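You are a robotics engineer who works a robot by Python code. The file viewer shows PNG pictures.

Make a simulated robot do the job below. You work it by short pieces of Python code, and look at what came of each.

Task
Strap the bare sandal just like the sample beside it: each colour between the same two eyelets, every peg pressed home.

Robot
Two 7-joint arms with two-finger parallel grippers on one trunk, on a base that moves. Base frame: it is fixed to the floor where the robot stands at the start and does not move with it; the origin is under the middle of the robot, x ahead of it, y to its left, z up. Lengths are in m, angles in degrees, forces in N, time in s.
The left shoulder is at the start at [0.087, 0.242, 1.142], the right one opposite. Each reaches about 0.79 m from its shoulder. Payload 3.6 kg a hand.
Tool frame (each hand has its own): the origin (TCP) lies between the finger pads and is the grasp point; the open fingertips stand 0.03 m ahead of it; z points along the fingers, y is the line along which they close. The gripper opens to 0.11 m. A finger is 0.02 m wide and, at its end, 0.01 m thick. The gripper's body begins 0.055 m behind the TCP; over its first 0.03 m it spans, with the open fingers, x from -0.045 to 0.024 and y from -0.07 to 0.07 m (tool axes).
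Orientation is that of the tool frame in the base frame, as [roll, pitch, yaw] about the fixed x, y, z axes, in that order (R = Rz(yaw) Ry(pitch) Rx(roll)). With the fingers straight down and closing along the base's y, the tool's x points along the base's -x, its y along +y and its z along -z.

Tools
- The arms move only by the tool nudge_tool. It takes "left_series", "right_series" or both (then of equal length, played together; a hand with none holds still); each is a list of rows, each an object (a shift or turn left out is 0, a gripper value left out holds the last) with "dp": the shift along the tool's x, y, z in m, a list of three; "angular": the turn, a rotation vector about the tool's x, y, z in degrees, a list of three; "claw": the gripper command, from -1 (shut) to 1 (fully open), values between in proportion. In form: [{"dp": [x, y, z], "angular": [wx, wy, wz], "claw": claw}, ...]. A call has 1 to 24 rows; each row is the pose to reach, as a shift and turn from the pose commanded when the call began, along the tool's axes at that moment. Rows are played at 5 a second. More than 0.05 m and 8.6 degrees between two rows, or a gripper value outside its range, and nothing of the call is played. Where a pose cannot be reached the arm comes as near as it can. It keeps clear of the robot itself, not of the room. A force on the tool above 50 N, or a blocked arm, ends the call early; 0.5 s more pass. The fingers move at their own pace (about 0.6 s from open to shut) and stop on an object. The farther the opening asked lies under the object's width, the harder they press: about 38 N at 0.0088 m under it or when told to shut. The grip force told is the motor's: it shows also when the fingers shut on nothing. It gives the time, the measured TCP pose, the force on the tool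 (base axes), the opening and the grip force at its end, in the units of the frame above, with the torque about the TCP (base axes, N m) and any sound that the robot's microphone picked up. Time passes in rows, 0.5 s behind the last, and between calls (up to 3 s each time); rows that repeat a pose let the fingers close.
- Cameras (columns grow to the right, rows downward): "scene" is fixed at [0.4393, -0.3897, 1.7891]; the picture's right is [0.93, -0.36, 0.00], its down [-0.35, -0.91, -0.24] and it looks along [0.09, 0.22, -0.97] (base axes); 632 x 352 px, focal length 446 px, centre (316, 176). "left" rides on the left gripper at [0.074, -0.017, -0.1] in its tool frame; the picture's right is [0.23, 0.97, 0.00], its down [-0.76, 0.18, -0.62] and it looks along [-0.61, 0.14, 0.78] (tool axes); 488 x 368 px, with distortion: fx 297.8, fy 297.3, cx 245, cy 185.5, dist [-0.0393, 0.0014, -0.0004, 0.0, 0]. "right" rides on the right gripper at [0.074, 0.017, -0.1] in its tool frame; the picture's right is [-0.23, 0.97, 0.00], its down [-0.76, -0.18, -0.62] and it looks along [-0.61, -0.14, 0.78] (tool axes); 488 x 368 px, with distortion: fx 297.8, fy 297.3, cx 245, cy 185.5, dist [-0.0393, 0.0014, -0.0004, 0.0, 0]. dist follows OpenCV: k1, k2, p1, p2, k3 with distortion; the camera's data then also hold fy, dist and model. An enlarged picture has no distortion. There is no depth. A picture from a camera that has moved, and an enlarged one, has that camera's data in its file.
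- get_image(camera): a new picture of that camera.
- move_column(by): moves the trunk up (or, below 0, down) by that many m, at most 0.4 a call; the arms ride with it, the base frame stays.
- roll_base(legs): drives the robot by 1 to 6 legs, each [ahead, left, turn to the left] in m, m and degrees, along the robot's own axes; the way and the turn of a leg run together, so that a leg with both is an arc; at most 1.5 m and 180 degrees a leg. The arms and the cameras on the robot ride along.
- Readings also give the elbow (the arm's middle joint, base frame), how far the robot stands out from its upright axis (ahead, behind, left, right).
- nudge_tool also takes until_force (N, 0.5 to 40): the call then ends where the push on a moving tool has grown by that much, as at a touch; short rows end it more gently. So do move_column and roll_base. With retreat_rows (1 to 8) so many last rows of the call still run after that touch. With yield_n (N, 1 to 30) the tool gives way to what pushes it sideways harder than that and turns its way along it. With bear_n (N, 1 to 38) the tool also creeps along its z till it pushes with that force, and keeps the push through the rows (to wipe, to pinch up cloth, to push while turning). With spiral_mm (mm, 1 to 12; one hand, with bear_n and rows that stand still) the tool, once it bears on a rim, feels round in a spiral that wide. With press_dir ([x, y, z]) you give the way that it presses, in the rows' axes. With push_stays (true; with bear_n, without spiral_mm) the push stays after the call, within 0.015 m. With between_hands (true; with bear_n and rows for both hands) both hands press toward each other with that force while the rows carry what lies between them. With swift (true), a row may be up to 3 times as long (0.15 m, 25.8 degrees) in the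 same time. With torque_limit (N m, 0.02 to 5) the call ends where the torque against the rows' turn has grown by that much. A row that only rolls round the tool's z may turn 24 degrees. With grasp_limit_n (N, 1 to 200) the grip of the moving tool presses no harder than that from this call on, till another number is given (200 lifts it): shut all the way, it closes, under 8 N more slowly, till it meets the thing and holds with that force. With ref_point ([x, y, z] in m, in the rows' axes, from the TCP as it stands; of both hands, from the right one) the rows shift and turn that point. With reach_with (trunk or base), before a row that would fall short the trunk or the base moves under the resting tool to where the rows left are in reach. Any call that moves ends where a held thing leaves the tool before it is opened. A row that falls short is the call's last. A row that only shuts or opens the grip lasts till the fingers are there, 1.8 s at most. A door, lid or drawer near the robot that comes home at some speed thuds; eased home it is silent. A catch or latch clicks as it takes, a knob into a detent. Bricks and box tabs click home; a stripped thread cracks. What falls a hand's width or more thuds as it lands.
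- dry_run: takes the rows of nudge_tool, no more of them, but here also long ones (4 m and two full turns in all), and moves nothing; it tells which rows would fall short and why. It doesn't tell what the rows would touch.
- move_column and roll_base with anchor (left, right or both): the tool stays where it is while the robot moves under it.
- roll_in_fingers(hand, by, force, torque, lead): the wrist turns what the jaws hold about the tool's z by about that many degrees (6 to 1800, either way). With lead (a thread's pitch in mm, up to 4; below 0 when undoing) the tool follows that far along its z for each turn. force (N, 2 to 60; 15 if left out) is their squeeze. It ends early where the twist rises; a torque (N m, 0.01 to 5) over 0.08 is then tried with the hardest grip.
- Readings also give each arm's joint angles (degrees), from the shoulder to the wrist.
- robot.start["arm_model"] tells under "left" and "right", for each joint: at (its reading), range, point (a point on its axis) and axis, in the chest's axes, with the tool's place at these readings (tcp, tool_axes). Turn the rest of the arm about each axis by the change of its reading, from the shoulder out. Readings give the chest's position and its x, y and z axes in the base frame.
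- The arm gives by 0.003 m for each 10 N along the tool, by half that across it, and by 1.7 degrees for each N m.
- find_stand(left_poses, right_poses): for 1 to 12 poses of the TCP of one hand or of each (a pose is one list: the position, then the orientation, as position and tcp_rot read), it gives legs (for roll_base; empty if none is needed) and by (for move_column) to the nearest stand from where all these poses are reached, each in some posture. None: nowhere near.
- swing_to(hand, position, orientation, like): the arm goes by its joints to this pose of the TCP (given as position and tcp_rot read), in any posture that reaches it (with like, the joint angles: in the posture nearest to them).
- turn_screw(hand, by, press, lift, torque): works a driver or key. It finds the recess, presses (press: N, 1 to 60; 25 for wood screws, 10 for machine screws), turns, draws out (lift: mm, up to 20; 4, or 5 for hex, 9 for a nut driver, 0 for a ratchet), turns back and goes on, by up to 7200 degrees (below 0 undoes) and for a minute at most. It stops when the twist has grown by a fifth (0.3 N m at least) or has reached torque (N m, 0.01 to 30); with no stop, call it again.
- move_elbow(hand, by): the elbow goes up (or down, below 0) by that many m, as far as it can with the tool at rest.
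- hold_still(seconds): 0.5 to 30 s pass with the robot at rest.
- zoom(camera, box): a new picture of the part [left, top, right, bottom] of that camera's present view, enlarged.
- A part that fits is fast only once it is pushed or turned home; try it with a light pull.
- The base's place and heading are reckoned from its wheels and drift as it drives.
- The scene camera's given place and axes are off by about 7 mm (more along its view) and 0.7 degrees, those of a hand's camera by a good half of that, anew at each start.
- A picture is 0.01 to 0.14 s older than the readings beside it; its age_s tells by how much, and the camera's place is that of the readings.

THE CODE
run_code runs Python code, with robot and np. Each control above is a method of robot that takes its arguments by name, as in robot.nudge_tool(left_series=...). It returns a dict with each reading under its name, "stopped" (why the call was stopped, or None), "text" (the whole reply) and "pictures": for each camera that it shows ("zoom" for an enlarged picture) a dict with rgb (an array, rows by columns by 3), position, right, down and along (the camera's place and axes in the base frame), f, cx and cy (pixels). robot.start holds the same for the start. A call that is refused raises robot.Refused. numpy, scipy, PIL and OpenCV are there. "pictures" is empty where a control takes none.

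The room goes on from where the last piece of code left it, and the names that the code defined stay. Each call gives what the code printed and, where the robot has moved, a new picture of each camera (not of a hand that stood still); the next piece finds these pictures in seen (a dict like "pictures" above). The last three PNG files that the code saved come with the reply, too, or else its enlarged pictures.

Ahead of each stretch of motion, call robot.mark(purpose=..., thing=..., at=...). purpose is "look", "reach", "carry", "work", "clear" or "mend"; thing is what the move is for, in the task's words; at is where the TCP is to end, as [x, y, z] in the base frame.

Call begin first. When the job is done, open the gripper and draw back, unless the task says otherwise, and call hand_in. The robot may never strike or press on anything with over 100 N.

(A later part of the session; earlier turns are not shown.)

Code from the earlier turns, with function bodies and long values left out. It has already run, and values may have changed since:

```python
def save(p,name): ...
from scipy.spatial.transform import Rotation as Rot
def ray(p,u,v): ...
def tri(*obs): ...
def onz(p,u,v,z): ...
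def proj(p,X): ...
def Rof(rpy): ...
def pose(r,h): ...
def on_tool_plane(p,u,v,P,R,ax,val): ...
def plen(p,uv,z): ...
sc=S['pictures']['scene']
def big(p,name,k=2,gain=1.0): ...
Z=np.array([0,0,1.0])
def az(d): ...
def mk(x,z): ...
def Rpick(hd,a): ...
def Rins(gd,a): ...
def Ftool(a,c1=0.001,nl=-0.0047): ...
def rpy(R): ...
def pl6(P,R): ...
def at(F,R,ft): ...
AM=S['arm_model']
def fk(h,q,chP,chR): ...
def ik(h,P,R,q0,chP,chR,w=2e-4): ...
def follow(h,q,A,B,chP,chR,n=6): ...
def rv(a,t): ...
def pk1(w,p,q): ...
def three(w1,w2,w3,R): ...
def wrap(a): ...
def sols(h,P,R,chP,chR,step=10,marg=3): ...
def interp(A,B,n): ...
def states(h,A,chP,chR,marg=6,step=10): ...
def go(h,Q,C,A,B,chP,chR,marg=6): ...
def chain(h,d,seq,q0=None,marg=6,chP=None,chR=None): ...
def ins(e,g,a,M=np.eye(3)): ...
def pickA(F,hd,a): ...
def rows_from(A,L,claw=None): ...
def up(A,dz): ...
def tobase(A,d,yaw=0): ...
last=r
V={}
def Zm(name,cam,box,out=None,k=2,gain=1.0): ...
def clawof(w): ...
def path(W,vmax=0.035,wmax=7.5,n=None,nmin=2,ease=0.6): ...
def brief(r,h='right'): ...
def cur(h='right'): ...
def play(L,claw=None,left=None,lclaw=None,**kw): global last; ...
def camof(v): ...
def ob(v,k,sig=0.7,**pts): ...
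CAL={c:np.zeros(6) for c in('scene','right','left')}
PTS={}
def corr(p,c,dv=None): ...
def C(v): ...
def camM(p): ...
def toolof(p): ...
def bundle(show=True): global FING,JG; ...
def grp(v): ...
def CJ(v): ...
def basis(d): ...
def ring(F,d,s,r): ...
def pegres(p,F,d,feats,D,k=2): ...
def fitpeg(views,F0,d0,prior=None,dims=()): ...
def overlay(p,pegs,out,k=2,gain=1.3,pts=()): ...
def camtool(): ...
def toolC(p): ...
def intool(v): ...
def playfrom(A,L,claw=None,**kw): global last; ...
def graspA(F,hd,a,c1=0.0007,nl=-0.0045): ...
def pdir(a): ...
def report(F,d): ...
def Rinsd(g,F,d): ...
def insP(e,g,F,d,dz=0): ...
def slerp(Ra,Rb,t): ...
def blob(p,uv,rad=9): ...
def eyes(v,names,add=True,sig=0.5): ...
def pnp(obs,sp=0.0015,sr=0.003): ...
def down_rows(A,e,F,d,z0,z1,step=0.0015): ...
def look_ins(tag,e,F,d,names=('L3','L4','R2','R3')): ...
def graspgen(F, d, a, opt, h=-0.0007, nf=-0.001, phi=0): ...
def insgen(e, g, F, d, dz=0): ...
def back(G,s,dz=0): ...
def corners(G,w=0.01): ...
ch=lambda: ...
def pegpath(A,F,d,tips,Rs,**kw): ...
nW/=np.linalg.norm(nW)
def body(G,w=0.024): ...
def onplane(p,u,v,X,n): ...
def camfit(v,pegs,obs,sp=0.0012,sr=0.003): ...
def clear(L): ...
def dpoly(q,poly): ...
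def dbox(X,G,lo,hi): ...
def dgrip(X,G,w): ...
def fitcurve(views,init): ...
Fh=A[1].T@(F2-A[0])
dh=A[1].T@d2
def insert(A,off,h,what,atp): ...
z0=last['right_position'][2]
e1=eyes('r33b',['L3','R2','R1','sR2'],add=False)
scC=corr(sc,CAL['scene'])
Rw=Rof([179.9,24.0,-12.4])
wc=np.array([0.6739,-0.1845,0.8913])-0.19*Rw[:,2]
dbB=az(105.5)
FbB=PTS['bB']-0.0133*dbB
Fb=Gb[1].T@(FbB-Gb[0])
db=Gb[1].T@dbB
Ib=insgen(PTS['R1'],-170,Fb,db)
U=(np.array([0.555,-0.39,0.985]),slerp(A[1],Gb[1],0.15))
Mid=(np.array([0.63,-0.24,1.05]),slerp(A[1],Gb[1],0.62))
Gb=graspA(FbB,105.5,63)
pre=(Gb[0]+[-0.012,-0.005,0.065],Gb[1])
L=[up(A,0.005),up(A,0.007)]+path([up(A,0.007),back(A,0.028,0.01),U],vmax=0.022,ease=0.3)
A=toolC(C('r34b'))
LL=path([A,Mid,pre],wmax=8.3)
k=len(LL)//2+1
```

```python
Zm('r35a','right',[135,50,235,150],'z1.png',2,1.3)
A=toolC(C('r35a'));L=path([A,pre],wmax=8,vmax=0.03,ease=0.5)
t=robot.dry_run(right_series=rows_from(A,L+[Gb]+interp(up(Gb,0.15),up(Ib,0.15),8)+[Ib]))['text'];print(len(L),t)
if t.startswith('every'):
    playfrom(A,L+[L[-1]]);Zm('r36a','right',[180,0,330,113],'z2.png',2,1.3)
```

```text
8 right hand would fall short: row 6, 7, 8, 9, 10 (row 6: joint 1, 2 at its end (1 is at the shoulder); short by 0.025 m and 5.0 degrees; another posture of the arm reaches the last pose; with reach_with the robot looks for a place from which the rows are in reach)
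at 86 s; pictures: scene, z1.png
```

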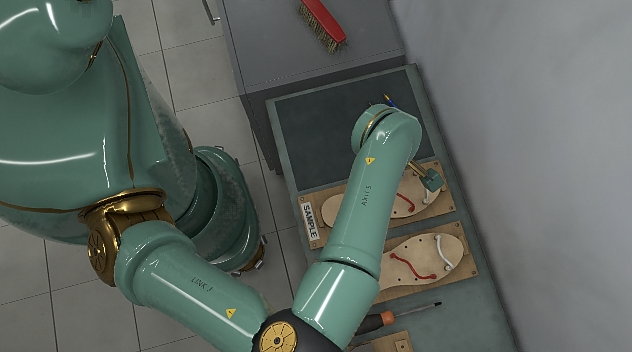

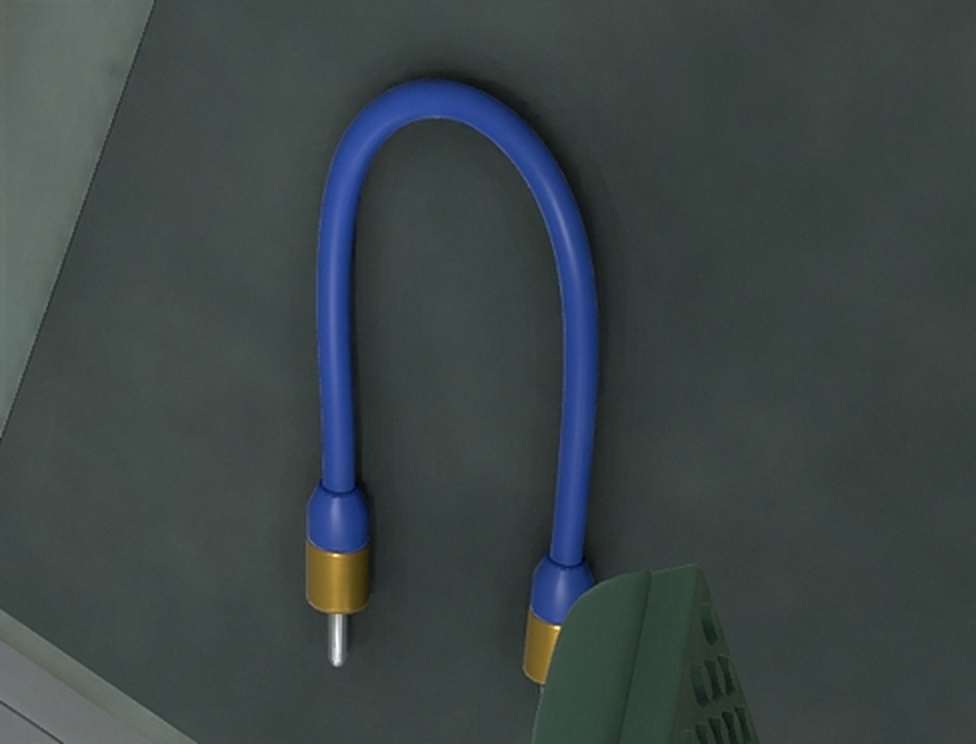

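```python
np.set_printoptions(linewidth=200,suppress=True)
c=ch()
def show(name,G,step=15):
    S=sols('right',G[0],G[1],c['chP'],c['chR'],step=step)
    print(name,G[0].round(3),Rot.from_matrix(G[1]).as_euler('xyz',degrees=True).round(1))
    for q,e in S:
        if q[5]>0: print('   ',q.round(0),e.round(2))
show('cur',cur());show('pre',pre);show('Gb',Gb);show('Ib',Ib)
s=robot.get_image(camera='scene')['pictures']['scene'];big(s,'s.png',2)
r=robot.get_image(camera='right')['pictures']['right'];big(r,'r.png',2)
```

```text
cur [ 0.644 -0.225  1.048] [-164.1   -3.1  -50.2]
    [ 101.   53.  -74.  111. -128.  111.   72.] [ 0.43 -0.47  1.15]
    [  84.   47.  -52.  111. -147.  130.   60.] [ 0.44 -0.46  1.1 ]
    [ 151.   41. -141.  111.  -82.   62.   83.] [ 0.39 -0.43  1.32]
    [-29. 139.  39. 111. -82.  62.  83.] [ 0.39 -0.43  1.32]
    [ 138.   49. -122.  111.  -97.   77.   84.] [ 0.41 -0.46  1.27]
    [-42. 131.  58. 111. -97.  77.  84.] [ 0.41 -0.46  1.27]
    [ 121.   54.  -99.  111. -112.   93.   80.] [ 0.42 -0.48  1.21]
    [ -59.  126.   81.  111. -112.   93.   80.] [ 0.42 -0.48  1.21]
pre [ 0.733 -0.087  0.948] [180.   27.  -74.5]
    [  88.   21.  -72.   63. -114.  103.   82.] [ 0.52 -0.33  1.09]
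    [  81.   18.  -56.   63. -132.  115.   77.] [ 0.51 -0.32  1.06]
    [  75.   13.  -42.   63. -152.  127.   68.] [ 0.51 -0.29  1.03]
    [ 68.  -0. -15.  63. 158. 156.  38.] [ 0.5  -0.23  1.  ]
    [ 118.   15. -134.   63.  -44.   71.   75.] [ 0.52 -0.3   1.22]
    [ 112.   19. -119.   63.  -62.   76.   81.] [ 0.52 -0.32  1.19]
    [ 104.   22. -104.   63.  -79.   84.   84.] [ 0.52 -0.33  1.16]
    [ 96.  23. -88.  63. -97.  93.  85.] [ 0.52 -0.34  1.13]
Gb [ 0.745 -0.082  0.883] [180.   27.  -74.5]
    [  81.   16.  -68.   54. -119.  100.   77.] [ 0.51 -0.3   1.06]
    [  76.   13.  -53.   54. -137.  110.   71.] [ 0.51 -0.29  1.03]
    [  71.    9.  -39.   54. -156.  120.   64.] [ 0.5  -0.27  1.01]
    [ 65. -10.   2.  54. 144. 145.  31.] [ 0.49 -0.19  0.99]
    [ 66. -16.  15.  54. 125. 148.  21.] [ 0.48 -0.16  1.  ]
    [ 107.   12. -130.   54.  -49.   70.   73.] [ 0.53 -0.29  1.16]
    [ 101.   16. -115.   54.  -67.   75.   78.] [ 0.53 -0.3   1.14]
    [  95.   18. -100.   54.  -85.   82.   80.] [ 0.52 -0.31  1.11]
    [  88.   18.  -84.   54. -102.   91.   79.] [ 0.52 -0.31  1.08]
Ib [ 0.573 -0.441  0.91 ] [180. -64.  10.]
    [ -32.   51.   32.  125. -130.   34.   -9.] [ 0.12 -0.5   0.99]
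    [ -22.   40.   33.  125. -131.   48.  -25.] [ 0.12 -0.46  0.94]
    [ -13.   30.   36.  125. -135.   62.  -38.] [ 0.14 -0.41  0.9 ]
    [  -4.   20.   40.  125. -142.   77.  -50.] [ 0.17 -0.37  0.86]
    [   5.   10.   45.  125. -151.   91.  -64.] [ 0.21 -0.32  0.84]
    [  49.  -14.   80.  125.  143.  151. -139.] [ 0.42 -0.19  0.91]
    [100.  -4. 122. 125.  92. 150. 162.] [ 0.53 -0.25  1.13]
    [110.   4. 130. 125.  93. 135. 161.] [ 0.53 -0.29  1.18]
    [119.  13. 136. 125.  94. 120. 159.] [ 0.51 -0.33  1.22]
    [128.  22. 141. 125.  95. 105. 158.] [ 0.48 -0.38  1.26]
    [-34. 137. -32. 125.  99.  76. 154.] [ 0.39 -0.47  1.28]
    [-24. 126. -33. 125. 102.  61. 151.] [ 0.34 -0.5   1.27]
    [ -9. 115. -37. 125. 106.  47. 147.] [ 0.28 -0.53  1.25]
    [ 17. 106. -54. 125. 114.  33. 138.] [ 0.23 -0.55  1.21]
    [ 69. 102. -97. 125. 132.  20. 118.] [ 0.19 -0.55  1.16]
    [ -45.   62.   35.  125. -141.   21.   16.] [ 0.13 -0.53  1.05]
at 86 s; pictures: s.png, r.png
```

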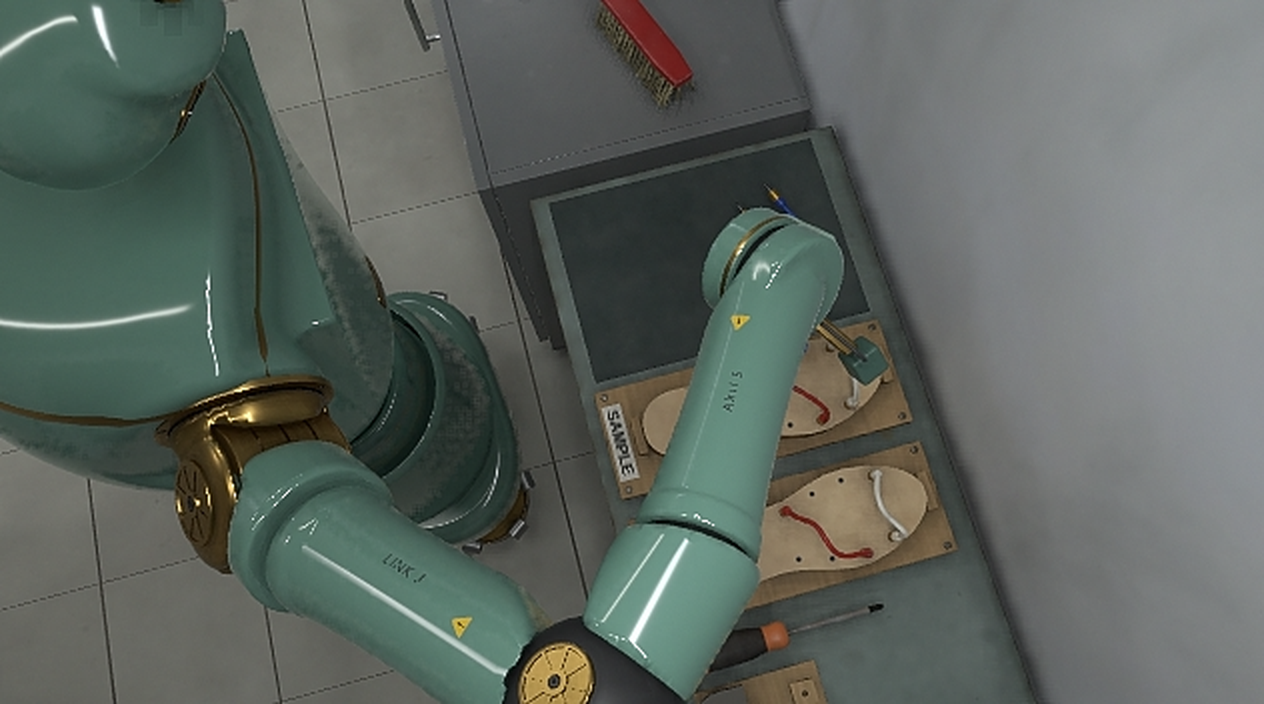

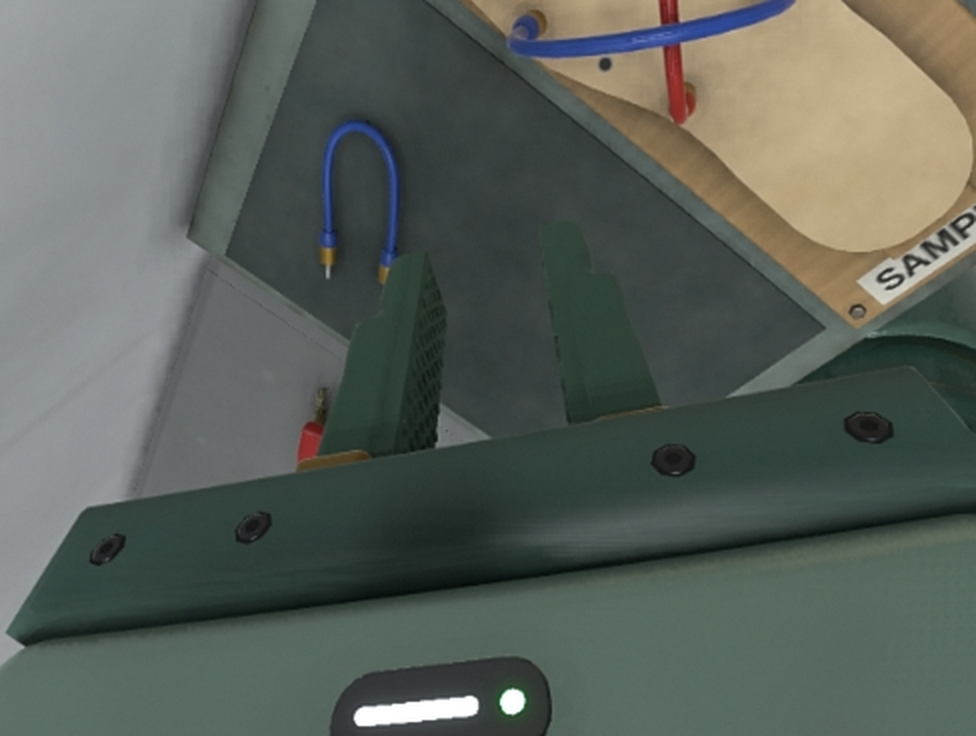

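```python
q0=np.array(c['q0'],float)
def simswing(q0,q1,n=11):
    for t in np.linspace(0,1,n):
        q=q0*(1-t)+np.array(q1)*t;P,R,pts=fk('right',q,c['chP'],c['chR'])
        B=body((P,R),0.028);allp=np.vstack(list(B.values()))
        print('%.1f'%t,q.round(0),'tcp',P.round(3),'wrist',pts[5].round(2),'elb',pts[3].round(2),'zmin %.3f wall %.3f'%(allp[:,2].min(),(allp@nW).max()))
T=up(pre,0.06)
S=[(q,e) for q,e in sols('right',T[0],T[1],c['chP'],c['chR'],step=15) if q[5]>0]
for q,e in S: print(q.round(0),e.round(2))
for q,e in S:
    if -95<q[2]<-50: simswing(q0,q);print()
```

```text
[  95.   21.  -73.   63. -111.  108.   82.] [ 0.52 -0.33  1.13]
[  88.   18.  -58.   63. -130.  120.   77.] [ 0.52 -0.32  1.1 ]
[  82.   14.  -43.   63. -151.  133.   68.] [ 0.52 -0.3   1.07]
[ 125.   14. -136.   63.  -42.   77.   74.] [ 0.51 -0.3   1.26]
[ 119.   19. -121.   63.  -59.   82.   80.] [ 0.51 -0.32  1.23]
[ 112.   22. -105.   63.  -76.   89.   83.] [ 0.52 -0.33  1.2 ]
[103.  23. -89.  63. -94.  98.  84.] [ 0.52 -0.34  1.16]
0.0 [-33. 135.  46. 112. -88.  68.  84.] tcp [ 0.642 -0.224  1.048] wrist [ 0.6  -0.25  1.23] elb [ 0.4  -0.45  1.3 ] zmin 1.011 wall 0.710
0.1 [-20. 124.  34. 107. -91.  72.  84.] tcp [ 0.656 -0.342  1.083] wrist [ 0.59 -0.36  1.26] elb [ 0.34 -0.49  1.29] zmin 1.044 wall 0.728
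0.2 [ -7. 112.  22. 102. -93.  76.  84.] tcp [ 0.642 -0.438  1.088] wrist [ 0.57 -0.46  1.26] elb [ 0.29 -0.53  1.26] zmin 1.049 wall 0.726
0.3 [  6. 101.  10.  97. -95.  80.  84.] tcp [ 0.622 -0.499  1.061] wrist [ 0.54 -0.53  1.23] elb [ 0.26 -0.55  1.21] zmin 1.021 wall 0.713
0.4 [ 18.  90.  -2.  93. -98.  84.  84.] tcp [ 0.616 -0.516  1.013] wrist [ 0.54 -0.57  1.18] elb [ 0.25 -0.55  1.15] zmin 0.975 wall 0.709
0.5 [  31.   78.  -14.   88. -100.   88.   83.] tcp [ 0.63  -0.489  0.964] wrist [ 0.56 -0.57  1.12] elb [ 0.27 -0.55  1.09] zmin 0.928 wall 0.718
0.6 [  44.   67.  -26.   83. -102.   92.   83.] tcp [ 0.66  -0.426  0.93 ] wrist [ 0.6  -0.54  1.07] elb [ 0.32 -0.52  1.05] zmin 0.898 wall 0.745
0.7 [  57.   56.  -38.   78. -104.   96.   83.] tcp [ 0.694 -0.34   0.922] wrist [ 0.66 -0.47  1.06] elb [ 0.38 -0.49  1.03] zmin 0.893 wall 0.775
0.8 [  70.   44.  -49.   73. -107.  100.   83.] tcp [ 0.72  -0.246  0.938] wrist [ 0.72 -0.38  1.08] elb [ 0.44 -0.44  1.04] zmin 0.908 wall 0.813
0.9 [  83.   33.  -61.   68. -109.  104.   82.] tcp [ 0.732 -0.158  0.969] wrist [ 0.75 -0.27  1.12] elb [ 0.49 -0.39  1.07] zmin 0.938 wall 0.834
1.0 [  95.   21.  -73.   63. -111.  108.   82.] tcp [ 0.733 -0.087  1.008] wrist [ 0.76 -0.17  1.18] elb [ 0.52 -0.33  1.13] zmin 0.976 wall 0.829

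0.0 [-33. 135.  46. 112. -88.  68.  84.] tcp [ 0.642 -0.224  1.048] wrist [ 0.6  -0.25  1.23] elb [ 0.4  -0.45  1.3 ] zmin 1.011 wall 0.710
0.1 [-21. 123.  35. 107. -93.  73.  84.] tcp [ 0.658 -0.342  1.085] wrist [ 0.59 -0.36  1.26] elb [ 0.34 -0.49  1.29] zmin 1.047 wall 0.730
0.2 [ -9. 112.  25. 102. -97.  78.  83.] tcp [ 0.644 -0.441  1.093] wrist [ 0.57 -0.45  1.27] elb [ 0.29 -0.53  1.26] zmin 1.055 wall 0.729
0.3 [   3.  100.   15.   97. -101.   83.   82.] tcp [ 0.623 -0.507  1.068] wrist [ 0.54 -0.53  1.24] elb [ 0.26 -0.55  1.2 ] zmin 1.028 wall 0.715
0.4 [  15.   88.    4.   93. -105.   89.   81.] tcp [ 0.613 -0.53   1.02 ] wrist [ 0.54 -0.57  1.19] elb [ 0.25 -0.55  1.14] zmin 0.981 wall 0.708
0.5 [  28.   77.   -6.   88. -109.   94.   81.] tcp [ 0.625 -0.509  0.967] wrist [ 0.55 -0.58  1.13] elb [ 0.27 -0.55  1.08] zmin 0.931 wall 0.716
0.6 [  40.   65.  -16.   83. -113.   99.   80.] tcp [ 0.654 -0.451  0.929] wrist [ 0.6  -0.55  1.08] elb [ 0.31 -0.52  1.04] zmin 0.896 wall 0.741
0.7 [  52.   53.  -27.   78. -118.  104.   79.] tcp [ 0.69  -0.366  0.917] wrist [ 0.66 -0.48  1.06] elb [ 0.37 -0.49  1.02] zmin 0.886 wall 0.773
0.8 [  64.   42.  -37.   73. -122.  110.   78.] tcp [ 0.719 -0.269  0.93 ] wrist [ 0.71 -0.39  1.08] elb [ 0.43 -0.44  1.02] zmin 0.900 wall 0.811
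0.9 [  76.   30.  -47.   68. -126.  115.   78.] tcp [ 0.734 -0.172  0.964] wrist [ 0.75 -0.28  1.12] elb [ 0.48 -0.38  1.05] zmin 0.933 wall 0.835
1.0 [  88.   18.  -58.   63. -130.  120.   77.] tcp [ 0.733 -0.086  1.008] wrist [ 0.76 -0.17  1.18] elb [ 0.52 -0.32  1.1 ] zmin 0.976 wall 0.829

0.0 [-33. 135.  46. 112. -88.  68.  84.] tcp [ 0.642 -0.224  1.048] wrist [ 0.6  -0.25  1.23] elb [ 0.4  -0.45  1.3 ] zmin 1.011 wall 0.710
0.1 [-19. 124.  32. 107. -89.  71.  84.] tcp [ 0.654 -0.343  1.08 ] wrist [ 0.59 -0.36  1.26] elb [ 0.34 -0.49  1.3 ] zmin 1.042 wall 0.726
0.2 [ -6. 113.  19. 102. -90.  74.  84.] tcp [ 0.639 -0.437  1.082] wrist [ 0.57 -0.46  1.26] elb [ 0.28 -0.53  1.26] zmin 1.043 wall 0.723
0.3 [  8. 101.   5.  97. -90.  77.  84.] tcp [ 0.62  -0.493  1.052] wrist [ 0.54 -0.53  1.22] elb [ 0.25 -0.55  1.21] zmin 1.013 wall 0.710
0.4 [ 22.  90.  -8.  93. -91.  80.  84.] tcp [ 0.616 -0.502  1.004] wrist [ 0.54 -0.57  1.16] elb [ 0.25 -0.55  1.15] zmin 0.966 wall 0.708
0.5 [ 35.  79. -22.  88. -91.  83.  84.] tcp [ 0.634 -0.467  0.957] wrist [ 0.56 -0.57  1.1 ] elb [ 0.28 -0.55  1.09] zmin 0.923 wall 0.720
0.6 [ 49.  68. -35.  83. -92.  86.  84.] tcp [ 0.665 -0.397  0.928] wrist [ 0.61 -0.52  1.06] elb [ 0.32 -0.52  1.06] zmin 0.898 wall 0.748
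0.7 [ 63.  56. -49.  78. -92.  89.  84.] tcp [ 0.696 -0.309  0.925] wrist [ 0.67 -0.45  1.05] elb [ 0.38 -0.49  1.04] zmin 0.896 wall 0.777
0.8 [ 76.  45. -62.  73. -93.  92.  84.] tcp [ 0.718 -0.219  0.942] wrist [ 0.72 -0.36  1.07] elb [ 0.44 -0.45  1.06] zmin 0.913 wall 0.815
0.9 [ 90.  34. -76.  68. -93.  95.  84.] tcp [ 0.728 -0.142  0.971] wrist [ 0.75 -0.26  1.12] elb [ 0.49 -0.39  1.1 ] zmin 0.940 wall 0.833
1.0 [103.  23. -89.  63. -94.  98.  84.] tcp [ 0.733 -0.087  1.008] wrist [ 0.76 -0.17  1.18] elb [ 0.52 -0.34  1.16] zmin 0.976 wall 0.829
at 86 s; pictures: none, as the robot has not moved
```

```python
from scipy.optimize import minimize
rg=np.array(AM['right']['range'])
def segd(X,A,B):
    d=B-A;t=np.clip((X-A)@d/(d@d+1e-12),0,1);return np.linalg.norm(X-A-t*d)
def ev(q1,q0=q0,n=13):
    Ps=[];Rs=[]
    for t in np.linspace(0,1,n):
        P,R,pts=fk('right',q0*(1-t)+q1*t,c['chP'],c['chR']);Ps.append(P);Rs.append(R)
    Ps=np.array(Ps);dev=max(segd(X,Ps[0],Ps[-1]) for X in Ps)
    ln=np.linalg.norm(np.diff(Ps,axis=0),axis=1).sum()
    ang=np.degrees(Rot.from_matrix(Rs[-1].T@pre[1]).magnitude())
    return Ps,Rs,dev,ln,ang
def cost(q1):
    Ps,Rs,dev,ln,ang=ev(q1)
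    J=ln+np.linalg.norm(Ps[-1]-pre[0])+ang*0.004
    J+=20*max(0,dev-0.17)+30*max(0,1.04-Ps[:,2].min())+0.02*max(0,q1[1]-80)+0.02*max(0,45-q1[0])+0.05*max(0,q1[3]-135)
    J+=5*max(0,max(R[2,2] for R in Rs)+0.7)
    return J
best=[]
for st in ([60,70,-50,125,-110,90,80],[80,60,-70,120,-100,90,80],[50,78,-30,130,-120,100,80]):
    s=minimize(cost,np.array(st,float),method='Powell',options=dict(maxfev=900,xtol=0.5,ftol=1e-3))
    Ps,Rs,dev,ln,ang=ev(s.x);print(s.x.round(0),'J %.3f dev %.3f len %.3f ang %.0f'%(s.fun,dev,ln,ang),Ps[-1].round(3),Ps[:,2].min().round(3));best.append((s.fun,s.x))
simswing(q0,min(best,key=lambda b:b[0])[1])
```

```text
[ 45. 111. -30. 135. -59.  50.  88.] J 1.288 dev 0.055 len 0.204 ang 32 [ 0.512 -0.293  1.078] 1.048
[ 86.  83. -67. 135. -84.  65. 110.] J 0.787 dev 0.164 len 0.373 ang 25 [ 0.521 -0.209  1.044] 1.04
[ 58.  79. -32. 124. -96. 105.  87.] J 0.670 dev 0.117 len 0.326 ang 8 [ 0.513 -0.287  1.041] 1.04
0.0 [-33. 135.  46. 112. -88.  68.  84.] tcp [ 0.642 -0.224  1.048] wrist [ 0.6  -0.25  1.23] elb [ 0.4  -0.45  1.3 ] zmin 1.011 wall 0.710
0.1 [-24. 130.  38. 113. -89.  71.  85.] tcp [ 0.633 -0.28   1.066] wrist [ 0.58 -0.3   1.25] elb [ 0.36 -0.47  1.31] zmin 1.029 wall 0.700
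0.2 [-15. 124.  30. 114. -90.  75.  85.] tcp [ 0.616 -0.326  1.077] wrist [ 0.56 -0.34  1.26] elb [ 0.32 -0.49  1.3 ] zmin 1.040 wall 0.689
0.3 [ -6. 118.  22. 116. -91.  79.  85.] tcp [ 0.595 -0.36   1.081] wrist [ 0.54 -0.38  1.26] elb [ 0.29 -0.51  1.29] zmin 1.044 wall 0.673
0.4 [  4. 113.  15. 117. -91.  83.  85.] tcp [ 0.574 -0.381  1.078] wrist [ 0.53 -0.41  1.26] elb [ 0.26 -0.53  1.27] zmin 1.041 wall 0.656
0.5 [ 13. 107.   7. 118. -92.  86.  86.] tcp [ 0.556 -0.389  1.07 ] wrist [ 0.51 -0.43  1.25] elb [ 0.25 -0.54  1.24] zmin 1.032 wall 0.640
0.6 [ 22. 102.  -1. 119. -93.  90.  86.] tcp [ 0.542 -0.384  1.06 ] wrist [ 0.5  -0.44  1.24] elb [ 0.24 -0.55  1.21] zmin 1.022 wall 0.627
0.7 [ 31.  96.  -9. 120. -94.  94.  86.] tcp [ 0.532 -0.37   1.05 ] wrist [ 0.5  -0.44  1.22] elb [ 0.24 -0.55  1.18] zmin 1.013 wall 0.618
0.8 [ 40.  90. -16. 122. -94.  97.  86.] tcp [ 0.525 -0.347  1.043] wrist [ 0.5  -0.43  1.21] elb [ 0.25 -0.55  1.15] zmin 1.007 wall 0.612
0.9 [ 49.  85. -24. 123. -95. 101.  87.] tcp [ 0.519 -0.319  1.04 ] wrist [ 0.51 -0.41  1.21] elb [ 0.27 -0.55  1.13] zmin 1.005 wall 0.613
1.0 [ 58.  79. -32. 124. -96. 105.  87.] tcp [ 0.513 -0.287  1.041] wrist [ 0.52 -0.39  1.2 ] elb [ 0.29 -0.55  1.12] zmin 1.007 wall 0.617
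at 86 s; pictures: none, as the robot has not moved
```

```python
T=(np.array([0.52,-0.275,1.06]),pre[1])
S=[(q,e) for q,e in sols('right',T[0],T[1],c['chP'],c['chR'],step=5) if q[5]>0 and q[1]<90]
qT=min(S,key=lambda s:np.linalg.norm(s[0]-np.array([66,76,-40,124,-96,105,87])))[0]
simswing(q0,qT)
Ps,Rs,dev,ln,ang=ev(qT);print(dev,ln)
assert dev<0.19 and Ps[:,2].min()>1.025
robot.mark(purpose='reach',thing='blue strap, first peg',at=[float(x) for x in Gb[0]])
try:
    last=robot.swing_to(hand='right',position=[float(x) for x in T[0]],orientation=[float(x) for x in Rot.from_matrix(T[1]).as_euler('xyz',degrees=True)],like=[float(x) for x in qT]);brief(last)
    A=cur();L=path([A,(np.array([0.64,-0.17,1.04]),pre[1]),pre],vmax=0.04)
    print(len(L));clear(L)
    print(robot.dry_run(right_series=rows_from(A,L))['text'][:900])
except robot.Refused as e: print('refused',e)
```

```text
0.0 [-33. 135.  46. 112. -88.  68.  84.] tcp [ 0.642 -0.224  1.048] wrist [ 0.6  -0.25  1.23] elb [ 0.4  -0.45  1.3 ] zmin 1.011 wall 0.710
0.1 [-22. 129.  36. 113. -90.  73.  85.] tcp [ 0.633 -0.294  1.072] wrist [ 0.58 -0.31  1.25] elb [ 0.35 -0.47  1.31] zmin 1.035 wall 0.701
0.2 [-11. 122.  27. 114. -91.  78.  85.] tcp [ 0.612 -0.349  1.087] wrist [ 0.56 -0.36  1.27] elb [ 0.31 -0.5   1.3 ] zmin 1.049 wall 0.688
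0.3 [  0. 116.  18. 114. -93.  83.  85.] tcp [ 0.587 -0.388  1.09 ] wrist [ 0.54 -0.4   1.27] elb [ 0.27 -0.52  1.28] zmin 1.053 wall 0.668
0.4 [ 12. 110.   8. 115. -94.  88.  85.] tcp [ 0.564 -0.408  1.083] wrist [ 0.52 -0.43  1.27] elb [ 0.25 -0.53  1.26] zmin 1.046 wall 0.648
0.5 [ 23. 103.  -1. 116. -96.  93.  85.] tcp [ 0.546 -0.411  1.072] wrist [ 0.51 -0.45  1.25] elb [ 0.23 -0.55  1.22] zmin 1.035 wall 0.633
0.6 [ 34.  97. -10. 117. -97.  99.  86.] tcp [ 0.536 -0.399  1.06 ] wrist [ 0.5  -0.46  1.24] elb [ 0.23 -0.55  1.19] zmin 1.023 wall 0.623
0.7 [ 45.  91. -20. 117. -98. 104.  86.] tcp [ 0.53  -0.375  1.051] wrist [ 0.51 -0.45  1.22] elb [ 0.25 -0.55  1.16] zmin 1.016 wall 0.619
0.8 [  56.   84.  -29.  118. -100.  109.   86.] tcp [ 0.528 -0.344  1.048] wrist [ 0.52 -0.43  1.22] elb [ 0.27 -0.55  1.13] zmin 1.014 wall 0.625
0.9 [  67.   78.  -38.  119. -101.  114.   86.] tcp [ 0.525 -0.309  1.052] wrist [ 0.53 -0.4   1.22] elb [ 0.3  -0.54  1.12] zmin 1.019 wall 0.634
1.0 [  79.   72.  -48.  120. -103.  119.   86.] tcp [ 0.52  -0.275  1.06 ] wrist [ 0.54 -0.36  1.23] elb [ 0.34 -0.53  1.12] zmin 1.028 wall 0.640
0.14269850213242072 0.38374819624059175
t 89.9 stopped None | right [0.5187, -0.2738, 1.0599] [-179.9, 26.9, -74.4] F [0.0, -0.9, 0.1] T [-0.02, -0.03, 0.04] w 0.0276 g 0.0 q [75.1, 70.8, -44.5, 120.0, -104.3, 120.1, 86.4] el [0.3394, -0.5304, 1.1169]
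10
wall 0.829 ymin -0.412
every row is in reach
at 90 s; pictures: scene, right
```

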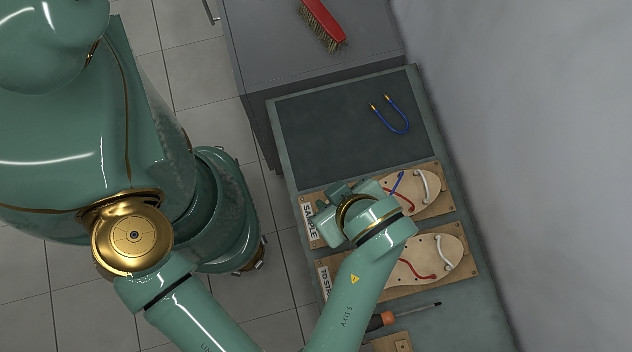

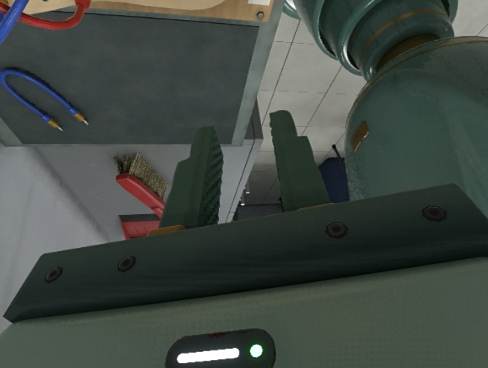

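```python
for X in L[::2]+[L[-1]]:
    B=body(X,0.028);print(X[0].round(3),{k:(v[:,1].min().round(3),v[:,2].min().round(3)) for k,v in B.items() if k in('fing','cam')})
playfrom(A,L)
def boxat(v_or_p,X,wd=120):
    p=v_or_p;u,w=proj(p,X);hh=wd*0.75;u0=int(np.clip(u-wd/2,0,p['rgb'].shape[1]-wd));w0=int(np.clip(w-hh/2,0,p['rgb'].shape[0]-hh));return [u0,w0,u0+wd,w0+int(hh)]
V['r36']=robot.get_image(camera='right')['pictures']['right'];V['l36']=robot.get_image(camera='left')['pictures']['left']
Zm('r36a','right',boxat(C('r36'),FbB,80),'a.png',2,1.3)
overlay(C('r36a'),[(FbB,dbB)],'b.png')
```

```text
[ 0.534 -0.261  1.06 ] {'fing': (np.float64(-0.263), np.float64(1.027)), 'cam': (np.float64(-0.412), np.float64(1.105))}
[ 0.582 -0.221  1.054] {'fing': (np.float64(-0.222), np.float64(1.022)), 'cam': (np.float64(-0.371), np.float64(1.1))}
[ 0.638 -0.172  1.041] {'fing': (np.float64(-0.173), np.float64(1.008)), 'cam': (np.float64(-0.322), np.float64(1.086))}
[ 0.689 -0.127  1.007] {'fing': (np.float64(-0.129), np.float64(0.975)), 'cam': (np.float64(-0.277), np.float64(1.052))}
[ 0.724 -0.095  0.963] {'fing': (np.float64(-0.097), np.float64(0.93)), 'cam': (np.float64(-0.246), np.float64(1.008))}
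[ 0.733 -0.087  0.948] {'fing': (np.float64(-0.088), np.float64(0.916)), 'cam': (np.float64(-0.237), np.float64(0.993))}
t 92.5 stopped None | right [0.7351, -0.0868, 0.949] [-180.0, 26.9, -74.5] F [-0.9, -0.9, 0.6] T [-0.01, 0.01, -0.02] w 0.0276 g 0.0 q [84.3, 19.4, -64.2, 62.1, -123.3, 108.8, 78.9] el [0.5149, -0.3206, 1.0788]
  > right joints allow a turn about the tool's z of: [110.0, -250.0]
at 93 s; pictures: scene, right, a.png, b.png
```

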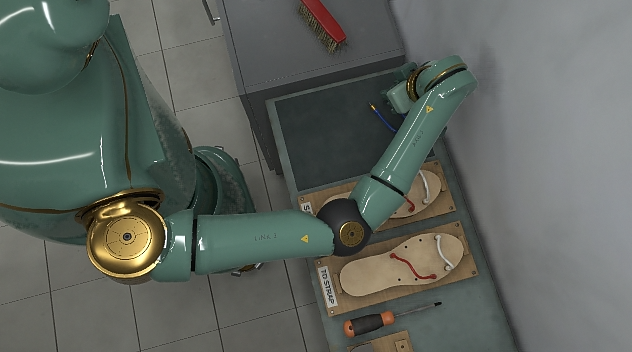

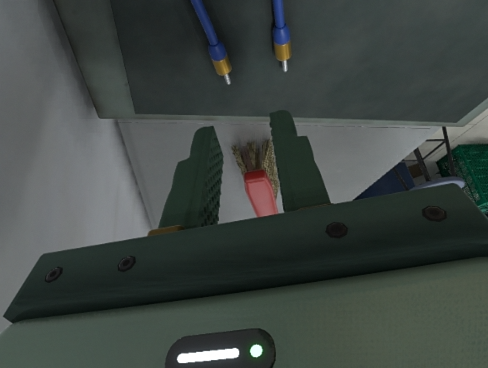

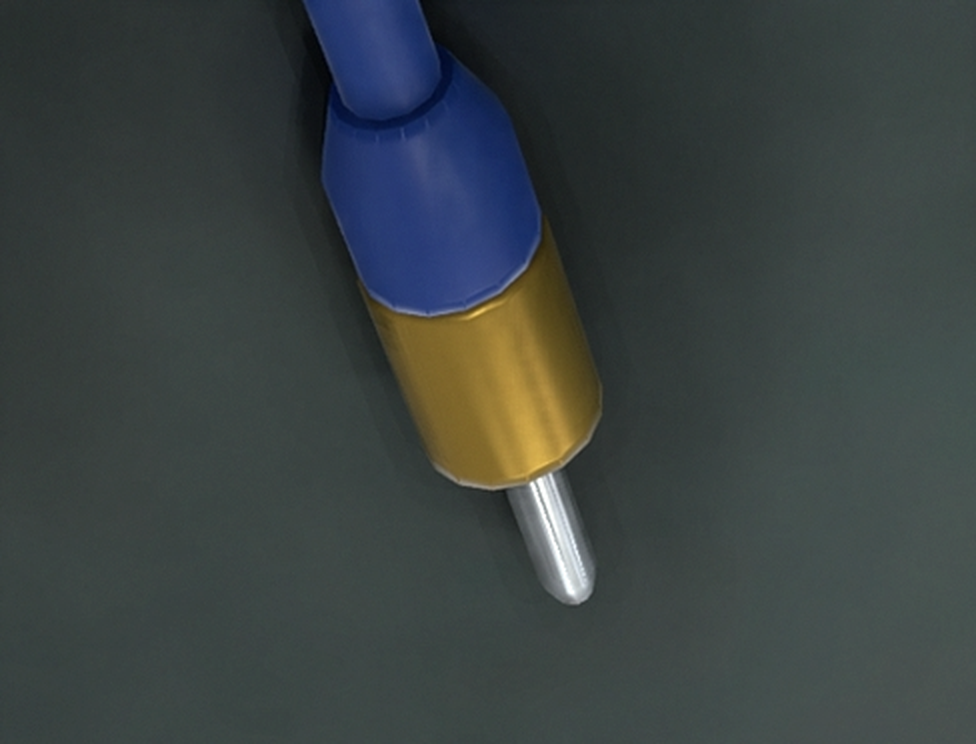

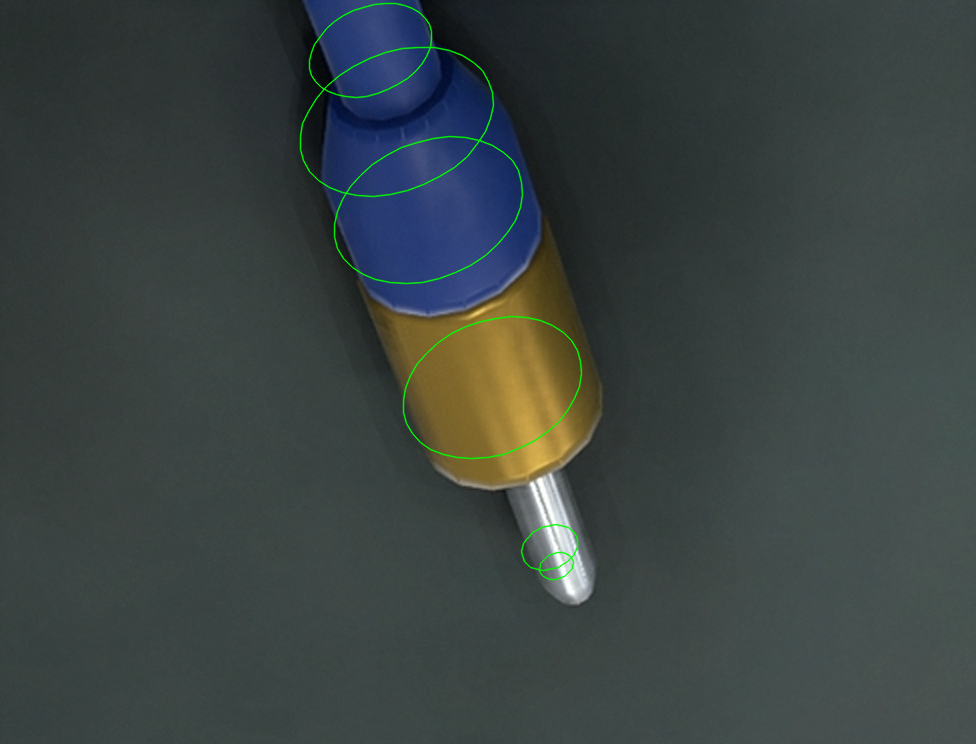

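```python
ft={'cs':[(361,290),(428,458),(546,222),(600,385)],'ps':[(510,492),(538,565),(566,472),(594,562)],'r0':[(436,467),(460,486),(495,490),(565,466),(590,442),(602,408)],'r1':[(372,297),(395,312),(430,317),(468,312),(504,293),(530,266),(542,235)],'tip':[(577,605)]}
F1,d1,_=fitpeg([(C('r36a'),ft,1.5e-4)],FbB,dbB,prior=lambda F,d:[(F[2]-0.856)/0.001,d[2]/0.02])
print((F1-FbB)*1e3)
hd=np.degrees(np.arctan2(d1[1],d1[0]));F1[2]=0.856
Gb=graspA(F1,hd,63,0.0009,-0.0045);print(Gb[0],corners(Gb)[:,2].min())
A=cur();W=[A,(Gb[0]+np.array([0,0,0.025]),Gb[1]),up(Gb,0.006)]
L=path(W,vmax=0.014);print(len(L));clear(L)
for X in [L[-1],Gb]:
    B=body(X,0.028);print(X[0].round(3),{k:(v[:,1].min().round(3),v[:,2].min().round(3)) for k,v in B.items()})
print(robot.dry_run(right_series=rows_from(A,L))['text'][:300])
playfrom(A,L,claw=[clawof(0.024)]*len(L))
V['r37']=robot.get_image(camera='right')['pictures']['right']
Zm('r37a','right',boxat(C('r37'),F1,130),'a.png',2,1.3)
overlay(C('r37a'),[(F1,d1)],'b.png')
```

```text
F [ 0.7378 -0.0573  0.8568] d [-0.274   0.9617  0.0034] az 105.9 el 0.2 sd mm [0.12 1.12 1.13] deg [0.5 0.6] rms [0.09] {}
[-1.1983  1.8126  0.6645]
[ 0.7442 -0.0799  0.8828] 0.8515
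6
wall 0.84 ymin -0.235
[ 0.744 -0.08   0.889] {'fing': (np.float64(-0.082), np.float64(0.857)), 'rail': (np.float64(-0.152), np.float64(0.923)), 'box': (np.float64(-0.108), np.float64(0.974)), 'cam': (np.float64(-0.23), np.float64(0.934)), 'wrist': (np.float64(-0.221), np.float64(1.001))}
[ 0.744 -0.08   0.883] {'fing': (np.float64(-0.082), np.float64(0.851)), 'rail': (np.float64(-0.152), np.float64(0.917)), 'box': (np.float64(-0.108), np.float64(0.968)), 'cam': (np.float64(-0.23), np.float64(0.928)), 'wrist': (np.float64(-0.221), np.float64(0.995))}
every row is in reach
t 94.7 stopped None | right [0.7433, -0.0812, 0.8861] [179.9, 26.9, -74.1] F [0.4, -0.2, 0.2] T [0.05, -0.01, -0.02] w 0.0236 g 0.0 q [79.9, 15.6, -65.1, 54.1, -123.2, 102.6, 75.2] el [0.512, -0.2997, 1.0567]
  > right joints allow a turn about the tool's z of: [100.0, -250.0]
at 95 s; pictures: scene, right, a.png, b.png
```

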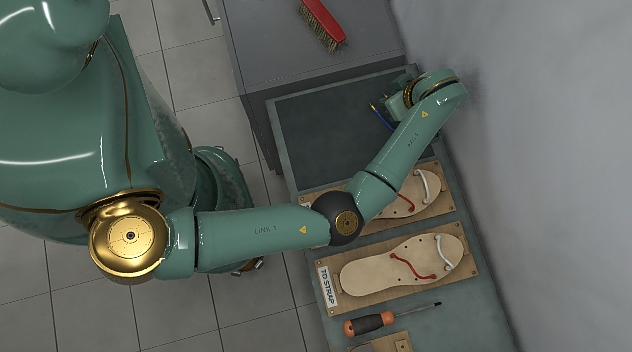

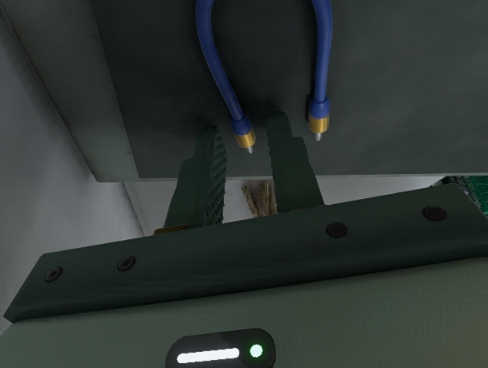

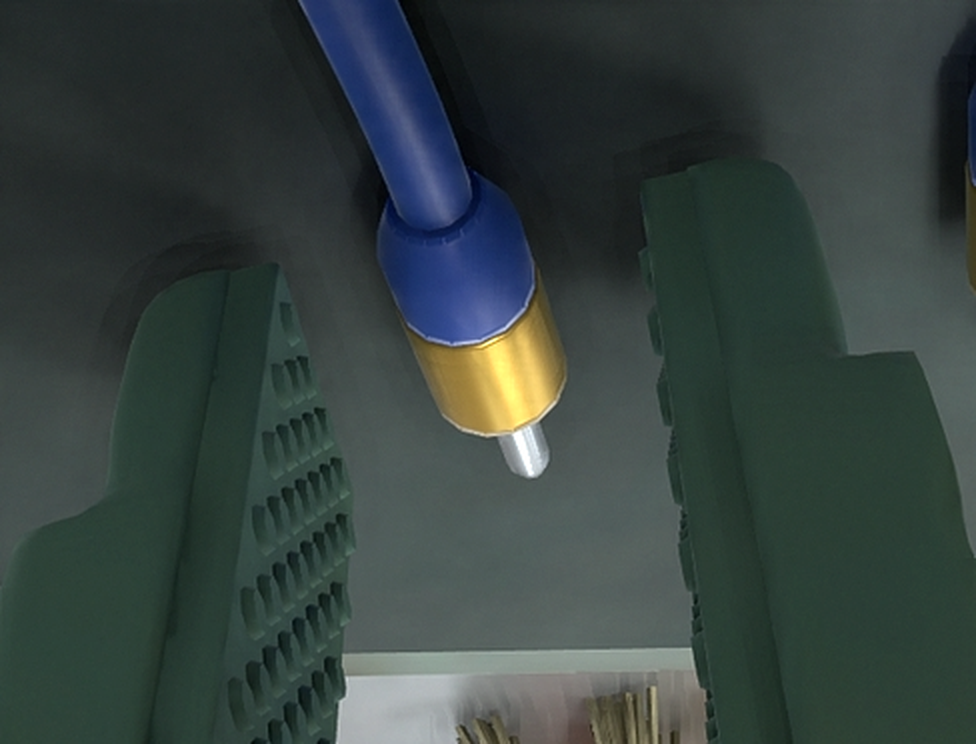

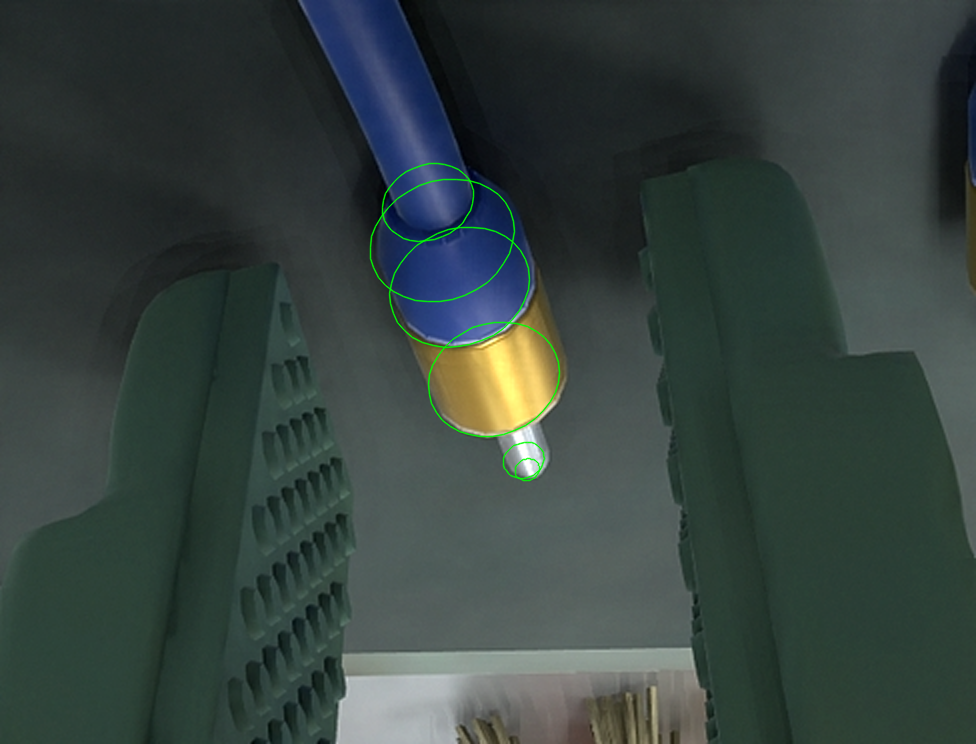

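```python
ft2={'cs':[(404,325),(438,405),(540,278),(565,358)],'ps':[(498,438),(510,467),(541,423),(549,452)],'r0':[(444,416),(460,431),(486,437),(514,433),(542,418),(560,396),(567,370)],'r1':[(405,322),(424,340),(452,347),(480,344),(506,332),(528,308),(537,280)],'tip':[(531,478)]}
F2,d2,_=fitpeg([(C('r37a'),ft2,1.5e-4)],F1,d1,prior=lambda F,d:[(F[2]-0.856)/0.001,d[2]/0.02])
F3,d3,_=fitpeg([(C('r37a'),ft2,1.5e-4),(C('r36a'),ft,6e-4)],F1,d1,prior=lambda F,d:[d[2]/0.02])
P,R=toolC(C('r37a'));print(P,cur()[0])
for F,d in((F2,d2),(F3,d3)):
    G=graspA(F,np.degrees(np.arctan2(d[1],d[0])),63,0.0009,-0.0045);print('move mm',(G[0]-P)*1e3,'turn',np.degrees(Rot.from_matrix(G[1]@R.T).as_rotvec()))
```

```text
F [ 0.7375 -0.0588  0.8571] d [-0.2722  0.9622 -0.0058] az 105.8 el -0.3 sd mm [0.24 1.41 0.89] deg [0.4 0.5] rms [0.07] {}
F [ 0.7373 -0.0572  0.8561] d [-0.2739  0.9618  0.0013] az 105.9 el 0.1 sd mm [0.13 0.73 0.48] deg [0.4 0.5] rms [0.09, 0.48] {}
[ 0.743  -0.0797  0.8861] [ 0.7433 -0.0812  0.8861]
move mm [ 0.9088 -1.6284 -2.2777] turn [ 0.04   -0.1297 -0.0793]
move mm [ 0.7121 -0.0105 -3.2486] turn [ 0.0401 -0.1296  0.0217]
at 95 s; pictures: none, as the robot has not moved
```

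```python
A=cur();mv=np.array([0.0008,-0.0006,-0.0029])
L=[(A[0]+mv*0.6,A[1]),(A[0]+mv,A[1]),(A[0]+mv,A[1]),(A[0]+mv,A[1])]
playfrom(A,L,claw=[clawof(0.022),clawof(0.018),-1,-1])
V['r38']=robot.get_image(camera='right')['pictures']['right']
Zm('r38a','right',boxat(C('r38'),F1,130),'a.png',2,1.3)
```

```text
t 95.9 stopped None | right [0.7443, -0.0815, 0.8848] [-179.7, 27.4, -73.9] F [-0.1, 0.1, 1.4] T [0.03, 0.06, 0.04] w 0.0089 g 37.7 q [79.6, 15.8, -64.8, 53.9, -122.9, 102.2, 74.7] el [0.5128, -0.3043, 1.0559]
  > right joints allow a turn about the tool's z of: [100.0, -250.0]
at 96 s; pictures: scene, right, a.png
```

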